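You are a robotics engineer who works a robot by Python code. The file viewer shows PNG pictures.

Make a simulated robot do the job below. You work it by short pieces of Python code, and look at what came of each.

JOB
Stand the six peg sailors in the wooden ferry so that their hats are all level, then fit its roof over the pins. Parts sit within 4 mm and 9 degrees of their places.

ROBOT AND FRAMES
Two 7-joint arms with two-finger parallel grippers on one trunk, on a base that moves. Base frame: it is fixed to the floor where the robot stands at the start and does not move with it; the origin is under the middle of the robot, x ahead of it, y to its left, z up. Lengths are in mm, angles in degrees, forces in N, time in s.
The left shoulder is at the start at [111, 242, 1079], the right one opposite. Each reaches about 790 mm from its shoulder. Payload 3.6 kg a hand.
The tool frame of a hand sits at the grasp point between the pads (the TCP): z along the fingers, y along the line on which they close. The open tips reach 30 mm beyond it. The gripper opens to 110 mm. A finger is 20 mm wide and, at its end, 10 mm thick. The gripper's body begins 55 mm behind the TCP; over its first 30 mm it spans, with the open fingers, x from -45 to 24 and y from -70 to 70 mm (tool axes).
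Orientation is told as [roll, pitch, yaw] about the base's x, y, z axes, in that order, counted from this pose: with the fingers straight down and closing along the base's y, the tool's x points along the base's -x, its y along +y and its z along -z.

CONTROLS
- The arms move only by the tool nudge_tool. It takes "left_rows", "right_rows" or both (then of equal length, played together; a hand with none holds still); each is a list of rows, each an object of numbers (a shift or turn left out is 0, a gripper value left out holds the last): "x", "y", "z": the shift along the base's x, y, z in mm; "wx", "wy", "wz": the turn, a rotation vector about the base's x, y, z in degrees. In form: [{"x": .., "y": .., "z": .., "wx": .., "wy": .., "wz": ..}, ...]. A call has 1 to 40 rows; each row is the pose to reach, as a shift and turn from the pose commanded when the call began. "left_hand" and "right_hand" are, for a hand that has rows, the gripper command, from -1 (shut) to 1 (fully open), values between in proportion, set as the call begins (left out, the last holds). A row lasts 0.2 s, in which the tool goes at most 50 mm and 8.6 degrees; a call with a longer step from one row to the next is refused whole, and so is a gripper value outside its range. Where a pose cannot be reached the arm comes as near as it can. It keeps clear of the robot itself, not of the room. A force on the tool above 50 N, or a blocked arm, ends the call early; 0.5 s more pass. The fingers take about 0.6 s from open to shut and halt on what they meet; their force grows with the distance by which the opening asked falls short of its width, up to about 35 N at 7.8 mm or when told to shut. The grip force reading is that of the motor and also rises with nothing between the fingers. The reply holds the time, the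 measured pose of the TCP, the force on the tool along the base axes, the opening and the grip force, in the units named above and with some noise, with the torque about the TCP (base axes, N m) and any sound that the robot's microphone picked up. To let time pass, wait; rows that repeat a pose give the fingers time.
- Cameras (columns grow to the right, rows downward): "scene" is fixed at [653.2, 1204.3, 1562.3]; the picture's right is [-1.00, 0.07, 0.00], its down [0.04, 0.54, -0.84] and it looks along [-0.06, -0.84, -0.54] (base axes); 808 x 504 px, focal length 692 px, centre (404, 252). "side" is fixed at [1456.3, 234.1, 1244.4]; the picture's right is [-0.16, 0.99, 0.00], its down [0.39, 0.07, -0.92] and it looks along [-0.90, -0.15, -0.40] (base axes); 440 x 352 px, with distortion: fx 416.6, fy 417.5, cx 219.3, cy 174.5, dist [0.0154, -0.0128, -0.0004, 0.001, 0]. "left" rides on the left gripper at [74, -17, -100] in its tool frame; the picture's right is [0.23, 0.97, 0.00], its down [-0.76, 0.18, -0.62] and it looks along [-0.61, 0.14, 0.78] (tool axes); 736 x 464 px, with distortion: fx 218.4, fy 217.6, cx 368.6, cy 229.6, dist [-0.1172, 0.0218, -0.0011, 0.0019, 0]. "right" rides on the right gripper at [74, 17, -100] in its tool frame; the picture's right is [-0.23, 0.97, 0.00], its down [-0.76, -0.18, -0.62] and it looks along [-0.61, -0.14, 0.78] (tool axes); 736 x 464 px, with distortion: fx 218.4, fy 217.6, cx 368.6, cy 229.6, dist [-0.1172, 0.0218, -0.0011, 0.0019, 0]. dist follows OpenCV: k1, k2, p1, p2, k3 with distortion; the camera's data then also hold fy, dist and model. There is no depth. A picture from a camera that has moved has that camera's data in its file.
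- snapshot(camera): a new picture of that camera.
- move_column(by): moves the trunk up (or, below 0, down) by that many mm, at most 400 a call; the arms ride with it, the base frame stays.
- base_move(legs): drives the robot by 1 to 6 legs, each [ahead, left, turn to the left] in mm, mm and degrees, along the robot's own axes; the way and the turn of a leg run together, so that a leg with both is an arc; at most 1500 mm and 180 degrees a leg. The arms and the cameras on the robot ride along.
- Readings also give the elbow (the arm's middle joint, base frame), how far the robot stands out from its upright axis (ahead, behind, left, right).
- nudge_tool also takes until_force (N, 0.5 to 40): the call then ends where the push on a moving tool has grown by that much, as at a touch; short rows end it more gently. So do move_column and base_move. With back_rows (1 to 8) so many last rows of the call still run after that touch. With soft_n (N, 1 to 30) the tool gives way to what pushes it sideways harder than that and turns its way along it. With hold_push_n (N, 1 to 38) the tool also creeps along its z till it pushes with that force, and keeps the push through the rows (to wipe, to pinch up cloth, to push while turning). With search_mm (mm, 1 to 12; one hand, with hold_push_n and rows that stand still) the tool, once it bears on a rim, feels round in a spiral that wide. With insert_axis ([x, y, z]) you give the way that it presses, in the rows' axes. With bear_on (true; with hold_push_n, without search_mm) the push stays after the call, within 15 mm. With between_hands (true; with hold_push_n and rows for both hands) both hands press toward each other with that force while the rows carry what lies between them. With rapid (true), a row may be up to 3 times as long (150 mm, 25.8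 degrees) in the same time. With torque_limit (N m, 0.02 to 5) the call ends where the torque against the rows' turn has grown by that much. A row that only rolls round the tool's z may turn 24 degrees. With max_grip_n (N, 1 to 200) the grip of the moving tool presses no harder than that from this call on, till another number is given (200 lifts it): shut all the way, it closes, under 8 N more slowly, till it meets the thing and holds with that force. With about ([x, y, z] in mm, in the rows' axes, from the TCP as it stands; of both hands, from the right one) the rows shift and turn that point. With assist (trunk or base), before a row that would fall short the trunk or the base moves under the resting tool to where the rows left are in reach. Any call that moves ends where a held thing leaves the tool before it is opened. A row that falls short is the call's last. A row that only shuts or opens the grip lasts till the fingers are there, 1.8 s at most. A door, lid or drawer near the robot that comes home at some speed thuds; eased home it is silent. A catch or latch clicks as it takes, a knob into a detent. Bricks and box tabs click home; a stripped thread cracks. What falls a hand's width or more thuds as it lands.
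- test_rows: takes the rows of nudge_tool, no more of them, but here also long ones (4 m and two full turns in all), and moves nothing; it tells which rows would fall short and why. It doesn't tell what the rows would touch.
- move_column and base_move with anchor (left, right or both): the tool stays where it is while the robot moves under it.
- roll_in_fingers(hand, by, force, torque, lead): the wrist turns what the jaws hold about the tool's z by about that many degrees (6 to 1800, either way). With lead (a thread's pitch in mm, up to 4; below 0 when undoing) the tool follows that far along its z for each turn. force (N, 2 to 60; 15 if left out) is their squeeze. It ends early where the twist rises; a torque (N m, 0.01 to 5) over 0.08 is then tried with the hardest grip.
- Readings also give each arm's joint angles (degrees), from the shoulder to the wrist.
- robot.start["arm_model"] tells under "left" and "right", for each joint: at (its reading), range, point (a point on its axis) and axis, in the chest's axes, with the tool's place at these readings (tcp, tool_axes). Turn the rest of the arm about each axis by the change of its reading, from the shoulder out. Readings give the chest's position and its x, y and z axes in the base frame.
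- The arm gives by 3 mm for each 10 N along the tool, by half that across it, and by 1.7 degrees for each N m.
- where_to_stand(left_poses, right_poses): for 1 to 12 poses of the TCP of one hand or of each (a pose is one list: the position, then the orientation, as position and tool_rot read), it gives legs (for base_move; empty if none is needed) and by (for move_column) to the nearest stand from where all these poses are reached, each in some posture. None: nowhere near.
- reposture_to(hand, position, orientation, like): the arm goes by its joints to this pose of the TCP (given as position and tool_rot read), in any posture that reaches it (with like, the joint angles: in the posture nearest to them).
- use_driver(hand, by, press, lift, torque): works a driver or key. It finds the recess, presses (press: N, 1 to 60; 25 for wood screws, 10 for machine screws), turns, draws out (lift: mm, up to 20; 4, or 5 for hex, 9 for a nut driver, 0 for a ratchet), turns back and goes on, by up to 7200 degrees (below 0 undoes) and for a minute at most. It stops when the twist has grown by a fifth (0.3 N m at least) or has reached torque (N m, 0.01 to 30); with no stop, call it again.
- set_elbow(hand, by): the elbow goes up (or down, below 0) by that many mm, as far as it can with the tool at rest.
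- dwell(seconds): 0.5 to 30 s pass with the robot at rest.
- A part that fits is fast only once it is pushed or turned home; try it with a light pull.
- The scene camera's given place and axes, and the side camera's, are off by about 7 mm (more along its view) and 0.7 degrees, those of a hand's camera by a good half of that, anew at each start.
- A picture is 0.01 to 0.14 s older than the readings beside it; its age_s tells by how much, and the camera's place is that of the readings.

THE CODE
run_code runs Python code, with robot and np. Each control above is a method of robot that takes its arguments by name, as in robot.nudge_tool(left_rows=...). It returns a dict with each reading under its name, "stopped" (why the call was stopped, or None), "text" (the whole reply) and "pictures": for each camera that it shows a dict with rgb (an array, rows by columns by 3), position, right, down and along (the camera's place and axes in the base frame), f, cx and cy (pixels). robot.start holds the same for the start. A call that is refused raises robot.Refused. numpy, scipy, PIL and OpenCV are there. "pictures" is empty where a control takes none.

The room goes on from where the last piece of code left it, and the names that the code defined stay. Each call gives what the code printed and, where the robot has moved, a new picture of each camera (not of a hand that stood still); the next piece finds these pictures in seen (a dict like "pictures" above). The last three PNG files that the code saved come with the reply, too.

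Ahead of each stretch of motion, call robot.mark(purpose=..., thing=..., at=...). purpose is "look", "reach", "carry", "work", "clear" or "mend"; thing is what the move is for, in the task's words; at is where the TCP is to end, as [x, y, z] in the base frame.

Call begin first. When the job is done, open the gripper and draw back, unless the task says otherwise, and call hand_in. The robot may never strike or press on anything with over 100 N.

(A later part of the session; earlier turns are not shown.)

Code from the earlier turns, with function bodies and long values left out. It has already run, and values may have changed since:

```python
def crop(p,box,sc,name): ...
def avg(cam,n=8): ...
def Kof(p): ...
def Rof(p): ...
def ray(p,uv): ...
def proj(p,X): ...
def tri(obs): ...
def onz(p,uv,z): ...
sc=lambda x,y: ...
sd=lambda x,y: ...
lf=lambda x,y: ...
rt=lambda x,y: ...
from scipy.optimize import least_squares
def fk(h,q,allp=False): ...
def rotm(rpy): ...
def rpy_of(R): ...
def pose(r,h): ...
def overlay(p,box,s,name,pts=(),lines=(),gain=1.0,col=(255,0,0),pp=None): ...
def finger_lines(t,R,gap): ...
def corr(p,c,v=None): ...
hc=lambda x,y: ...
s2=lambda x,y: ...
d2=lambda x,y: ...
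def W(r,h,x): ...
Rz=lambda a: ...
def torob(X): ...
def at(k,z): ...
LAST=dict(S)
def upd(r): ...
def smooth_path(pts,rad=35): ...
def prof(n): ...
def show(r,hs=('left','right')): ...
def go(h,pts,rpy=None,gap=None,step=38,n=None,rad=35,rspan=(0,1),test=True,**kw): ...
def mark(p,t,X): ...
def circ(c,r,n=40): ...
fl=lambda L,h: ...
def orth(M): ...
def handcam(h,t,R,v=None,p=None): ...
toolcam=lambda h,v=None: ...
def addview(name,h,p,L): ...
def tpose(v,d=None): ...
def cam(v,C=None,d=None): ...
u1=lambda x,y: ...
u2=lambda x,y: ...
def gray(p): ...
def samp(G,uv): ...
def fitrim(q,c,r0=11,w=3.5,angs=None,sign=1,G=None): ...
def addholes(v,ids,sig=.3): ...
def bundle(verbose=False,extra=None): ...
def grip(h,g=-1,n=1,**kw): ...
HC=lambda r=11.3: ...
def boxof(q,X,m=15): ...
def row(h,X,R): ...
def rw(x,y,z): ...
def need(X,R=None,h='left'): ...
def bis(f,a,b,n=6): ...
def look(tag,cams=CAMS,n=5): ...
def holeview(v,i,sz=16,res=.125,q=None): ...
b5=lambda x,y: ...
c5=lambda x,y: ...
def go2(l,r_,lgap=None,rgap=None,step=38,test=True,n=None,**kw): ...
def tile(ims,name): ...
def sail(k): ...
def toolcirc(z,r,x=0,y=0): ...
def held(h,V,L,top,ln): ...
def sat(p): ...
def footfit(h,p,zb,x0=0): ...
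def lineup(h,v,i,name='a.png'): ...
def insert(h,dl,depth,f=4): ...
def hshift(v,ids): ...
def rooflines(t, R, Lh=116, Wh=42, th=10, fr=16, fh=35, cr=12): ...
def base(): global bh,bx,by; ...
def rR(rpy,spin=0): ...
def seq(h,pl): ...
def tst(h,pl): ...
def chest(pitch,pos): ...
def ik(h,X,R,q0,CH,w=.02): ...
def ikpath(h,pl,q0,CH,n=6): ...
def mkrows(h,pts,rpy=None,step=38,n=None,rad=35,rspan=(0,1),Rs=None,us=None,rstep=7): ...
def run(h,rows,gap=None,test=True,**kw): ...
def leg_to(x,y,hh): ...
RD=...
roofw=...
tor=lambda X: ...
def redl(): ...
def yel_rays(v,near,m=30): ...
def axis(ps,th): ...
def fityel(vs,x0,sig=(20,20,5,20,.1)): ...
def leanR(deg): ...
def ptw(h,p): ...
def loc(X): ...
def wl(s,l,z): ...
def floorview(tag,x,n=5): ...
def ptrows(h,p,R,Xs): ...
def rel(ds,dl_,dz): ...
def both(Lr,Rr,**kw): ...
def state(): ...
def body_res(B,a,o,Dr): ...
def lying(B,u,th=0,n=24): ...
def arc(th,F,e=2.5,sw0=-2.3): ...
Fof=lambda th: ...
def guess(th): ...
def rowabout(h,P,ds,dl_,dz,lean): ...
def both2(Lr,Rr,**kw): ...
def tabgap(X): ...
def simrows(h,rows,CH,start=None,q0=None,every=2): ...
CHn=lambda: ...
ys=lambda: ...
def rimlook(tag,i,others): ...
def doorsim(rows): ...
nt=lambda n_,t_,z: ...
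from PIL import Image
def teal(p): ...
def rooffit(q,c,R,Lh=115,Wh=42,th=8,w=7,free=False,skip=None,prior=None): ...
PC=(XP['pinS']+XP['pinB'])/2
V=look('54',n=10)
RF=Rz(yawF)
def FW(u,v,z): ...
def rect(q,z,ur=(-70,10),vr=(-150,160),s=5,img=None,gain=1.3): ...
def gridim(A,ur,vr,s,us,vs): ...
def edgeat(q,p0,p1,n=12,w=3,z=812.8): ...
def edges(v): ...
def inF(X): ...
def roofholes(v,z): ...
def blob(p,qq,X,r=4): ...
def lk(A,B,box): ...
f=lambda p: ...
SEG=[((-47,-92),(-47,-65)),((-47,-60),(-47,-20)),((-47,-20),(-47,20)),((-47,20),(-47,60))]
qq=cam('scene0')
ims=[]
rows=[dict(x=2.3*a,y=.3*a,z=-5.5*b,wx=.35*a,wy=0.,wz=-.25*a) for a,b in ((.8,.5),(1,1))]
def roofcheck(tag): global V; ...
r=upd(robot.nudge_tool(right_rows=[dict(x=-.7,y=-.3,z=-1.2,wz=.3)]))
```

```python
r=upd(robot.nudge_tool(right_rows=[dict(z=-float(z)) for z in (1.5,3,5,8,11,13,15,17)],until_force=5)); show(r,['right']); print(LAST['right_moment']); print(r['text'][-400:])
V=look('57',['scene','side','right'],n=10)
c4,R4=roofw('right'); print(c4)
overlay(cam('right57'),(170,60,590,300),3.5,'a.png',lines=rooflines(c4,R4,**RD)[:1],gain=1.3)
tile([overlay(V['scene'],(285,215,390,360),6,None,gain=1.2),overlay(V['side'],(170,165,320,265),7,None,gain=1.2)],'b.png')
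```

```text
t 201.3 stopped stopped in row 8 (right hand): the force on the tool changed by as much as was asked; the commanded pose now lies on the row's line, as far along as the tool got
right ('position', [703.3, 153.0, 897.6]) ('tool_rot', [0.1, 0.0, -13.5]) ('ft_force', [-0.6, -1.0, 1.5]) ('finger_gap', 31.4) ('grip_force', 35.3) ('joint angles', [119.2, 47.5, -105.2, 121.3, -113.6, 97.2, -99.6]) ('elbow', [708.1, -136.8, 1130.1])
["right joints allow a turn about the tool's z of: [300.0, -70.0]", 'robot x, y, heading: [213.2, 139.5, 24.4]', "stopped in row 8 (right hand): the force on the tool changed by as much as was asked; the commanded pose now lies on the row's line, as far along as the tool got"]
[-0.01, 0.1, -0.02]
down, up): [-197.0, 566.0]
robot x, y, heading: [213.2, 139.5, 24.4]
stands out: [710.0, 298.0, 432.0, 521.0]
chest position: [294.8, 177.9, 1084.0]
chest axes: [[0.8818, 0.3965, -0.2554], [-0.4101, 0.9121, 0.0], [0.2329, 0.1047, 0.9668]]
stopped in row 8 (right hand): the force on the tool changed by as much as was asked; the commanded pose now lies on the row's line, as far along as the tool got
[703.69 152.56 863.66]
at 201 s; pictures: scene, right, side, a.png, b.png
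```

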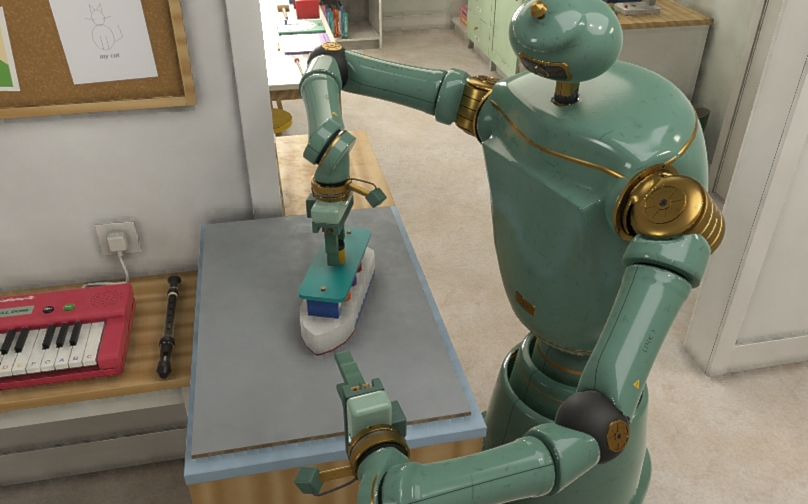

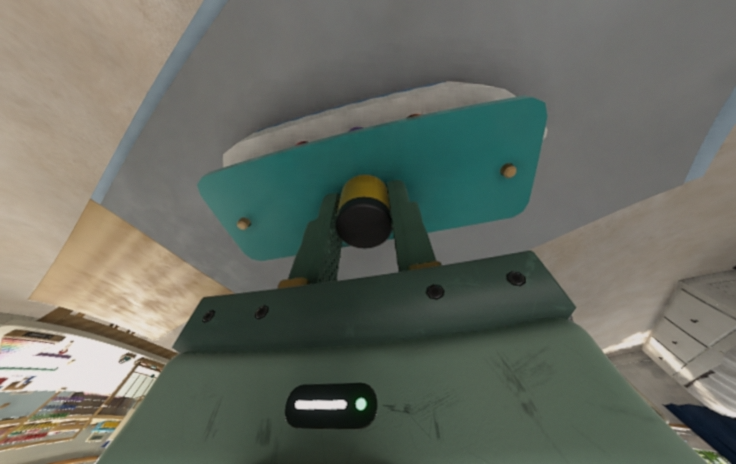

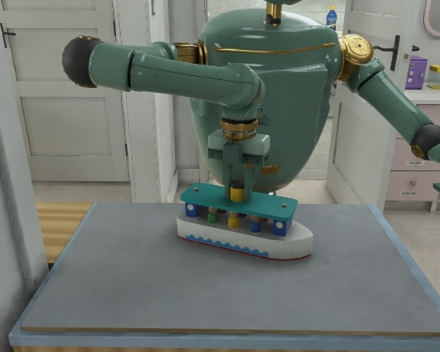

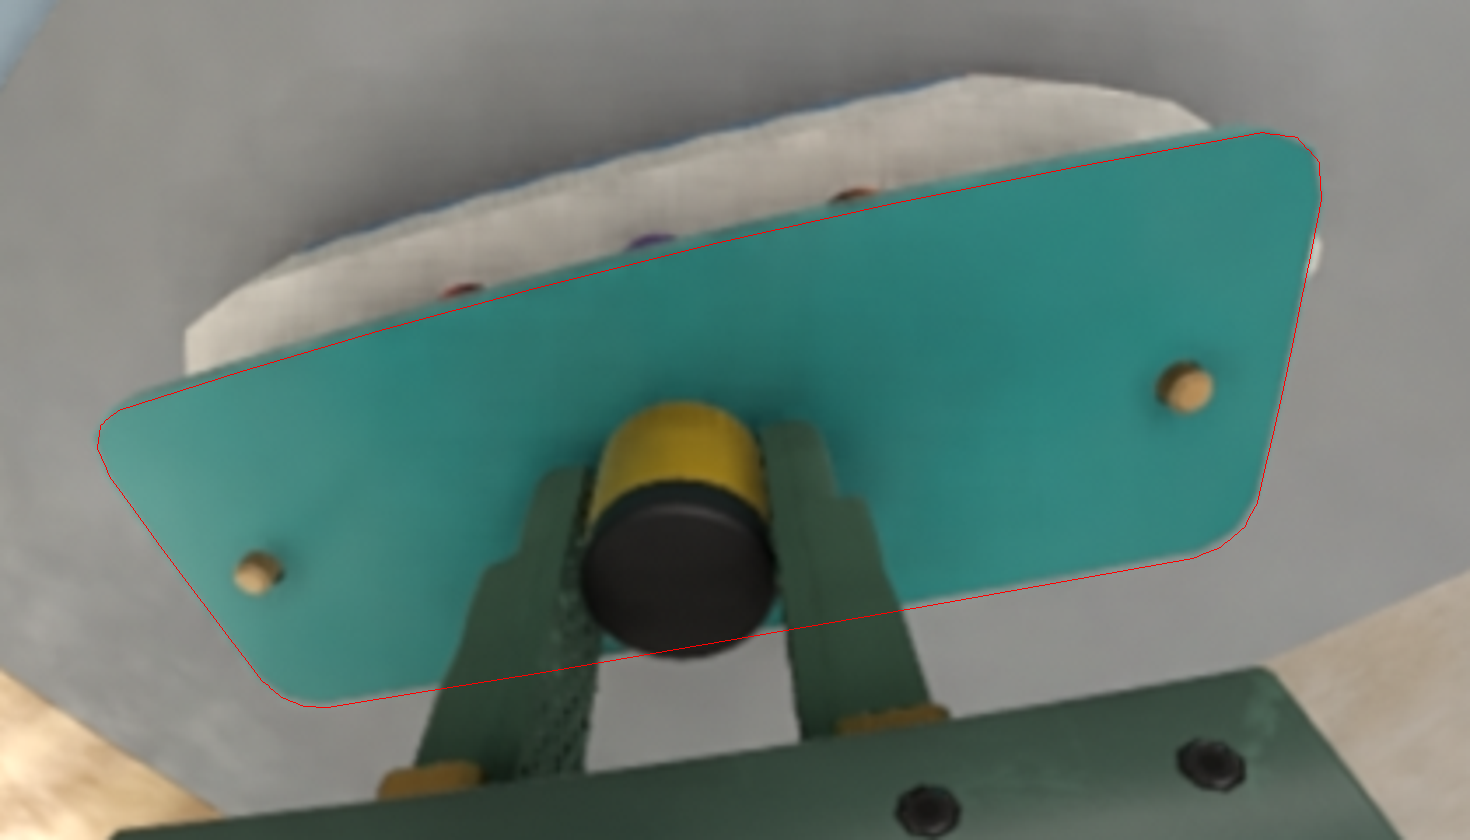

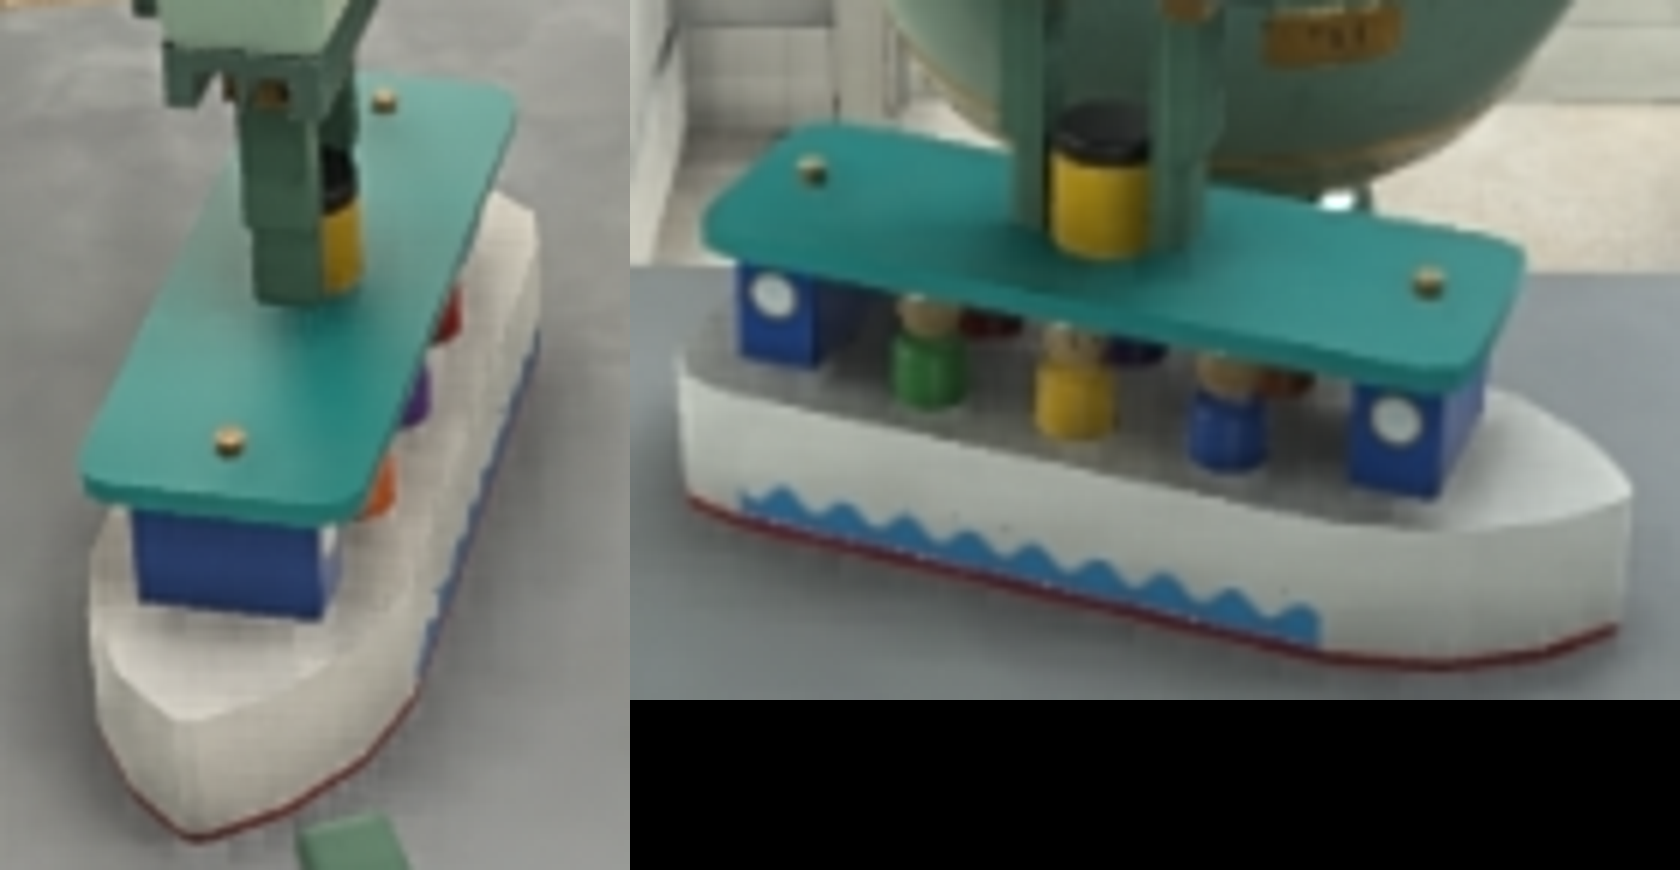

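```python
t,R=pose(LAST,'right'); E=[690,95,1040]
mark('clear','roof',E)
grip('right',60/55-1)
go('right',[[t[0],t[1],975],E],None,step=40,rad=30)
V=look('58',n=10)
show(LAST)
q=cam('right58'); c5,R5,x=rooffit(q,np.r_[PC[:2],863.5],RF,prior=[10,10,10,2,.3,5,.001,1]); print(c5)
overlay(q,boxof(q,rooflines(c5,R5,**RD),45),4,'a.png',gain=1.3)
tile([overlay(V['scene'],(285,215,390,360),5,None,gain=1.2),overlay(V['side'],(170,165,320,265),6,None,gain=1.2),overlay(V['left'],(250,80,350,180),6,None,gain=1.2).rotate(90)],'b.png')
```

```text
t 202.1 stopped None
right ('position', [703.3, 152.7, 897.4]) ('tool_rot', [0.2, 0.1, -13.5]) ('ft_force', [-0.4, 0.6, 0.2]) ('finger_gap', 60.2) ('grip_force', 0.2) ('joint angles', [119.2, 47.6, -105.2, 121.4, -113.6, 97.2, -99.6]) ('elbow', [703.6, -135.1, 1128.6])
["right joints allow a turn about the tool's z of: [300.0, -70.0]", 'robot x, y, heading: [213.2, 139.5, 24.4]']
t 203.8 stopped None
right ('position', [688.1, 96.0, 1040.3]) ('tool_rot', [0.3, 0.1, -13.5]) ('ft_force', [-0.1, 0.2, -0.3]) ('finger_gap', 60.2) ('grip_force', 0.1) ('joint angles', [139.7, 56.5, -100.1, 122.3, -103.4, 117.9, -116.3]) ('elbow', [661.0, -191.9, 1187.3])
["right joints allow a turn about the tool's z of: [310.0, -50.0]", 'robot x, y, heading: [213.2, 139.5, 24.4]']
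t 203.8 stopped None
left ('position', [678.7, 553.7, 936.4]) ('tool_rot', [90.1, 0.2, -163.9]) ('ft_force', [-0.5, -0.3, -0.4]) ('finger_gap', 43.8) ('grip_force', 0.0) ('joint angles', [59.8, 24.0, -14.3, 61.5, 161.0, -120.7, -125.3]) ('elbow', [371.1, 607.8, 895.2])
right ('position', [688.1, 96.0, 1040.3]) ('tool_rot', [0.3, 0.1, -13.5]) ('ft_force', [-0.1, 0.2, -0.3]) ('finger_gap', 60.2) ('grip_force', 0.1) ('joint angles', [139.7, 56.5, -100.1, 122.3, -103.4, 117.9, -116.3]) ('elbow', [661.0, -191.9, 1187.3])
["right joints allow a turn about the tool's z of: [310.0, -50.0]", 'robot x, y, heading: [213.2, 139.5, 24.4]']
n 90 res 0.07 x [-0.59  0.98  0.71  0.36  0.03  0.28  0.   -0.74]
[700.88 152.05 864.21]
at 204 s; pictures: scene, right, side, a.png
```

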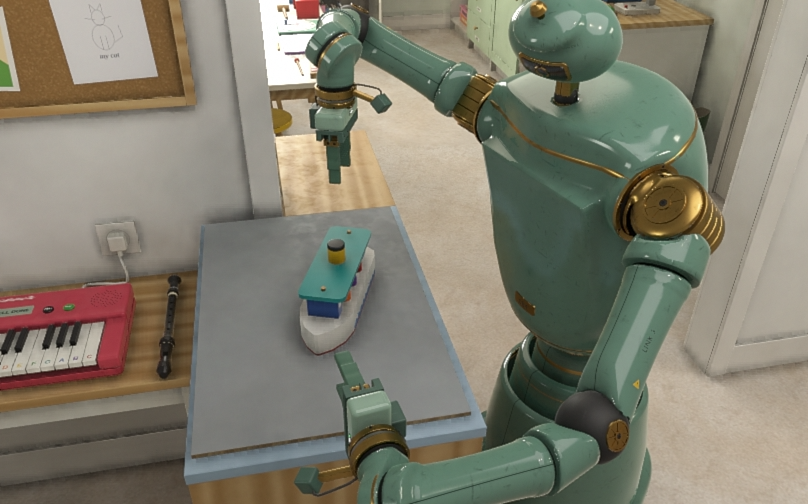

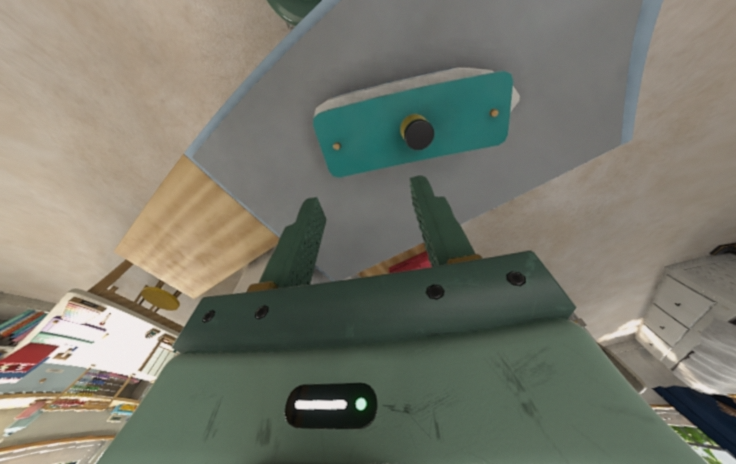

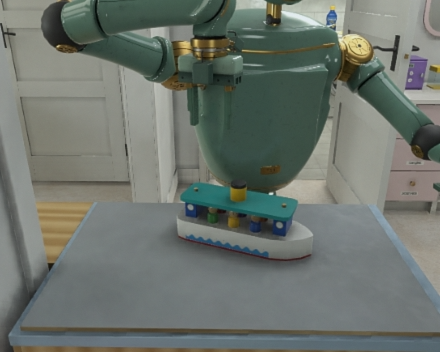

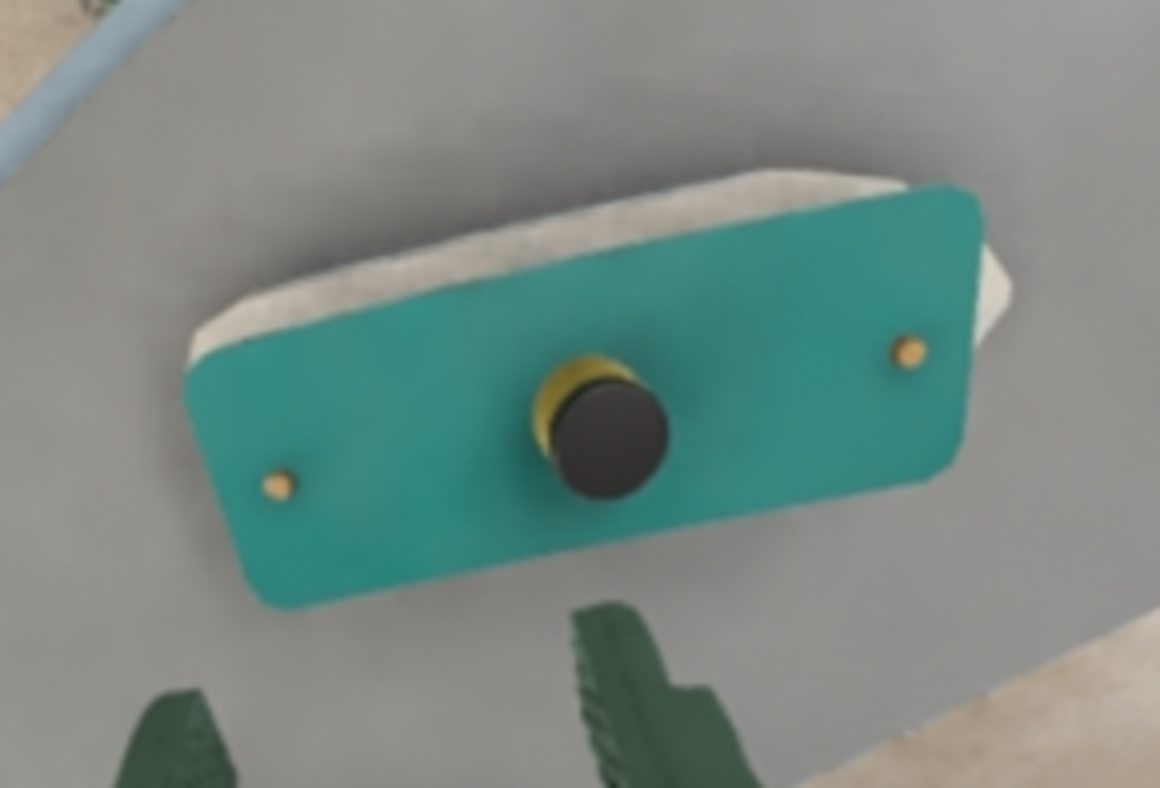

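```python
ims=[overlay(V['scene'],(285,215,390,360),4,None,gain=1.2),overlay(V['side'],(170,165,320,265),5,None,gain=1.2),overlay(V['left'],(250,80,350,180),5,None,gain=1.2).rotate(90)]
im=Image.new('RGB',(sum(i.width for i in ims),580)); x0=0
for i in ims: im.paste(i,(x0,0)); x0+=i.width
im.save('final.png')
```

```text
at 204 s; pictures: final.png
```

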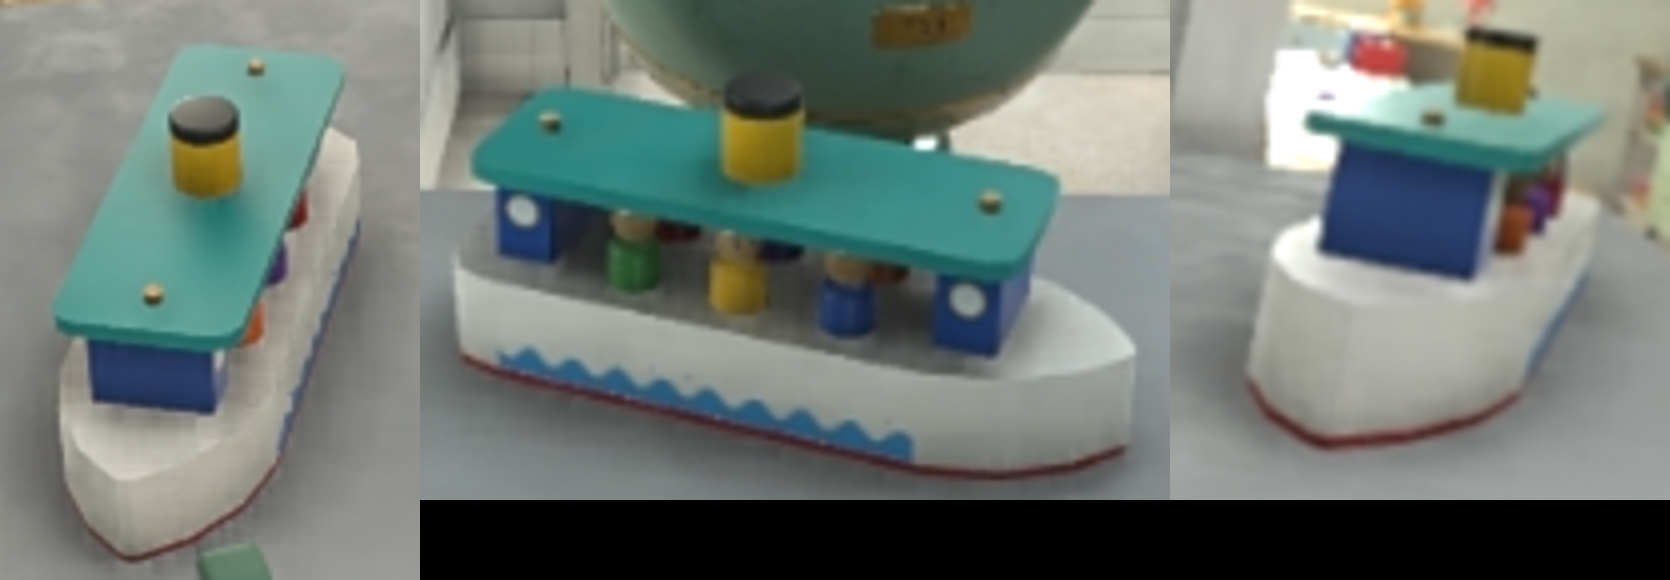

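Request:
hand_in()

```text
Handed in.
```

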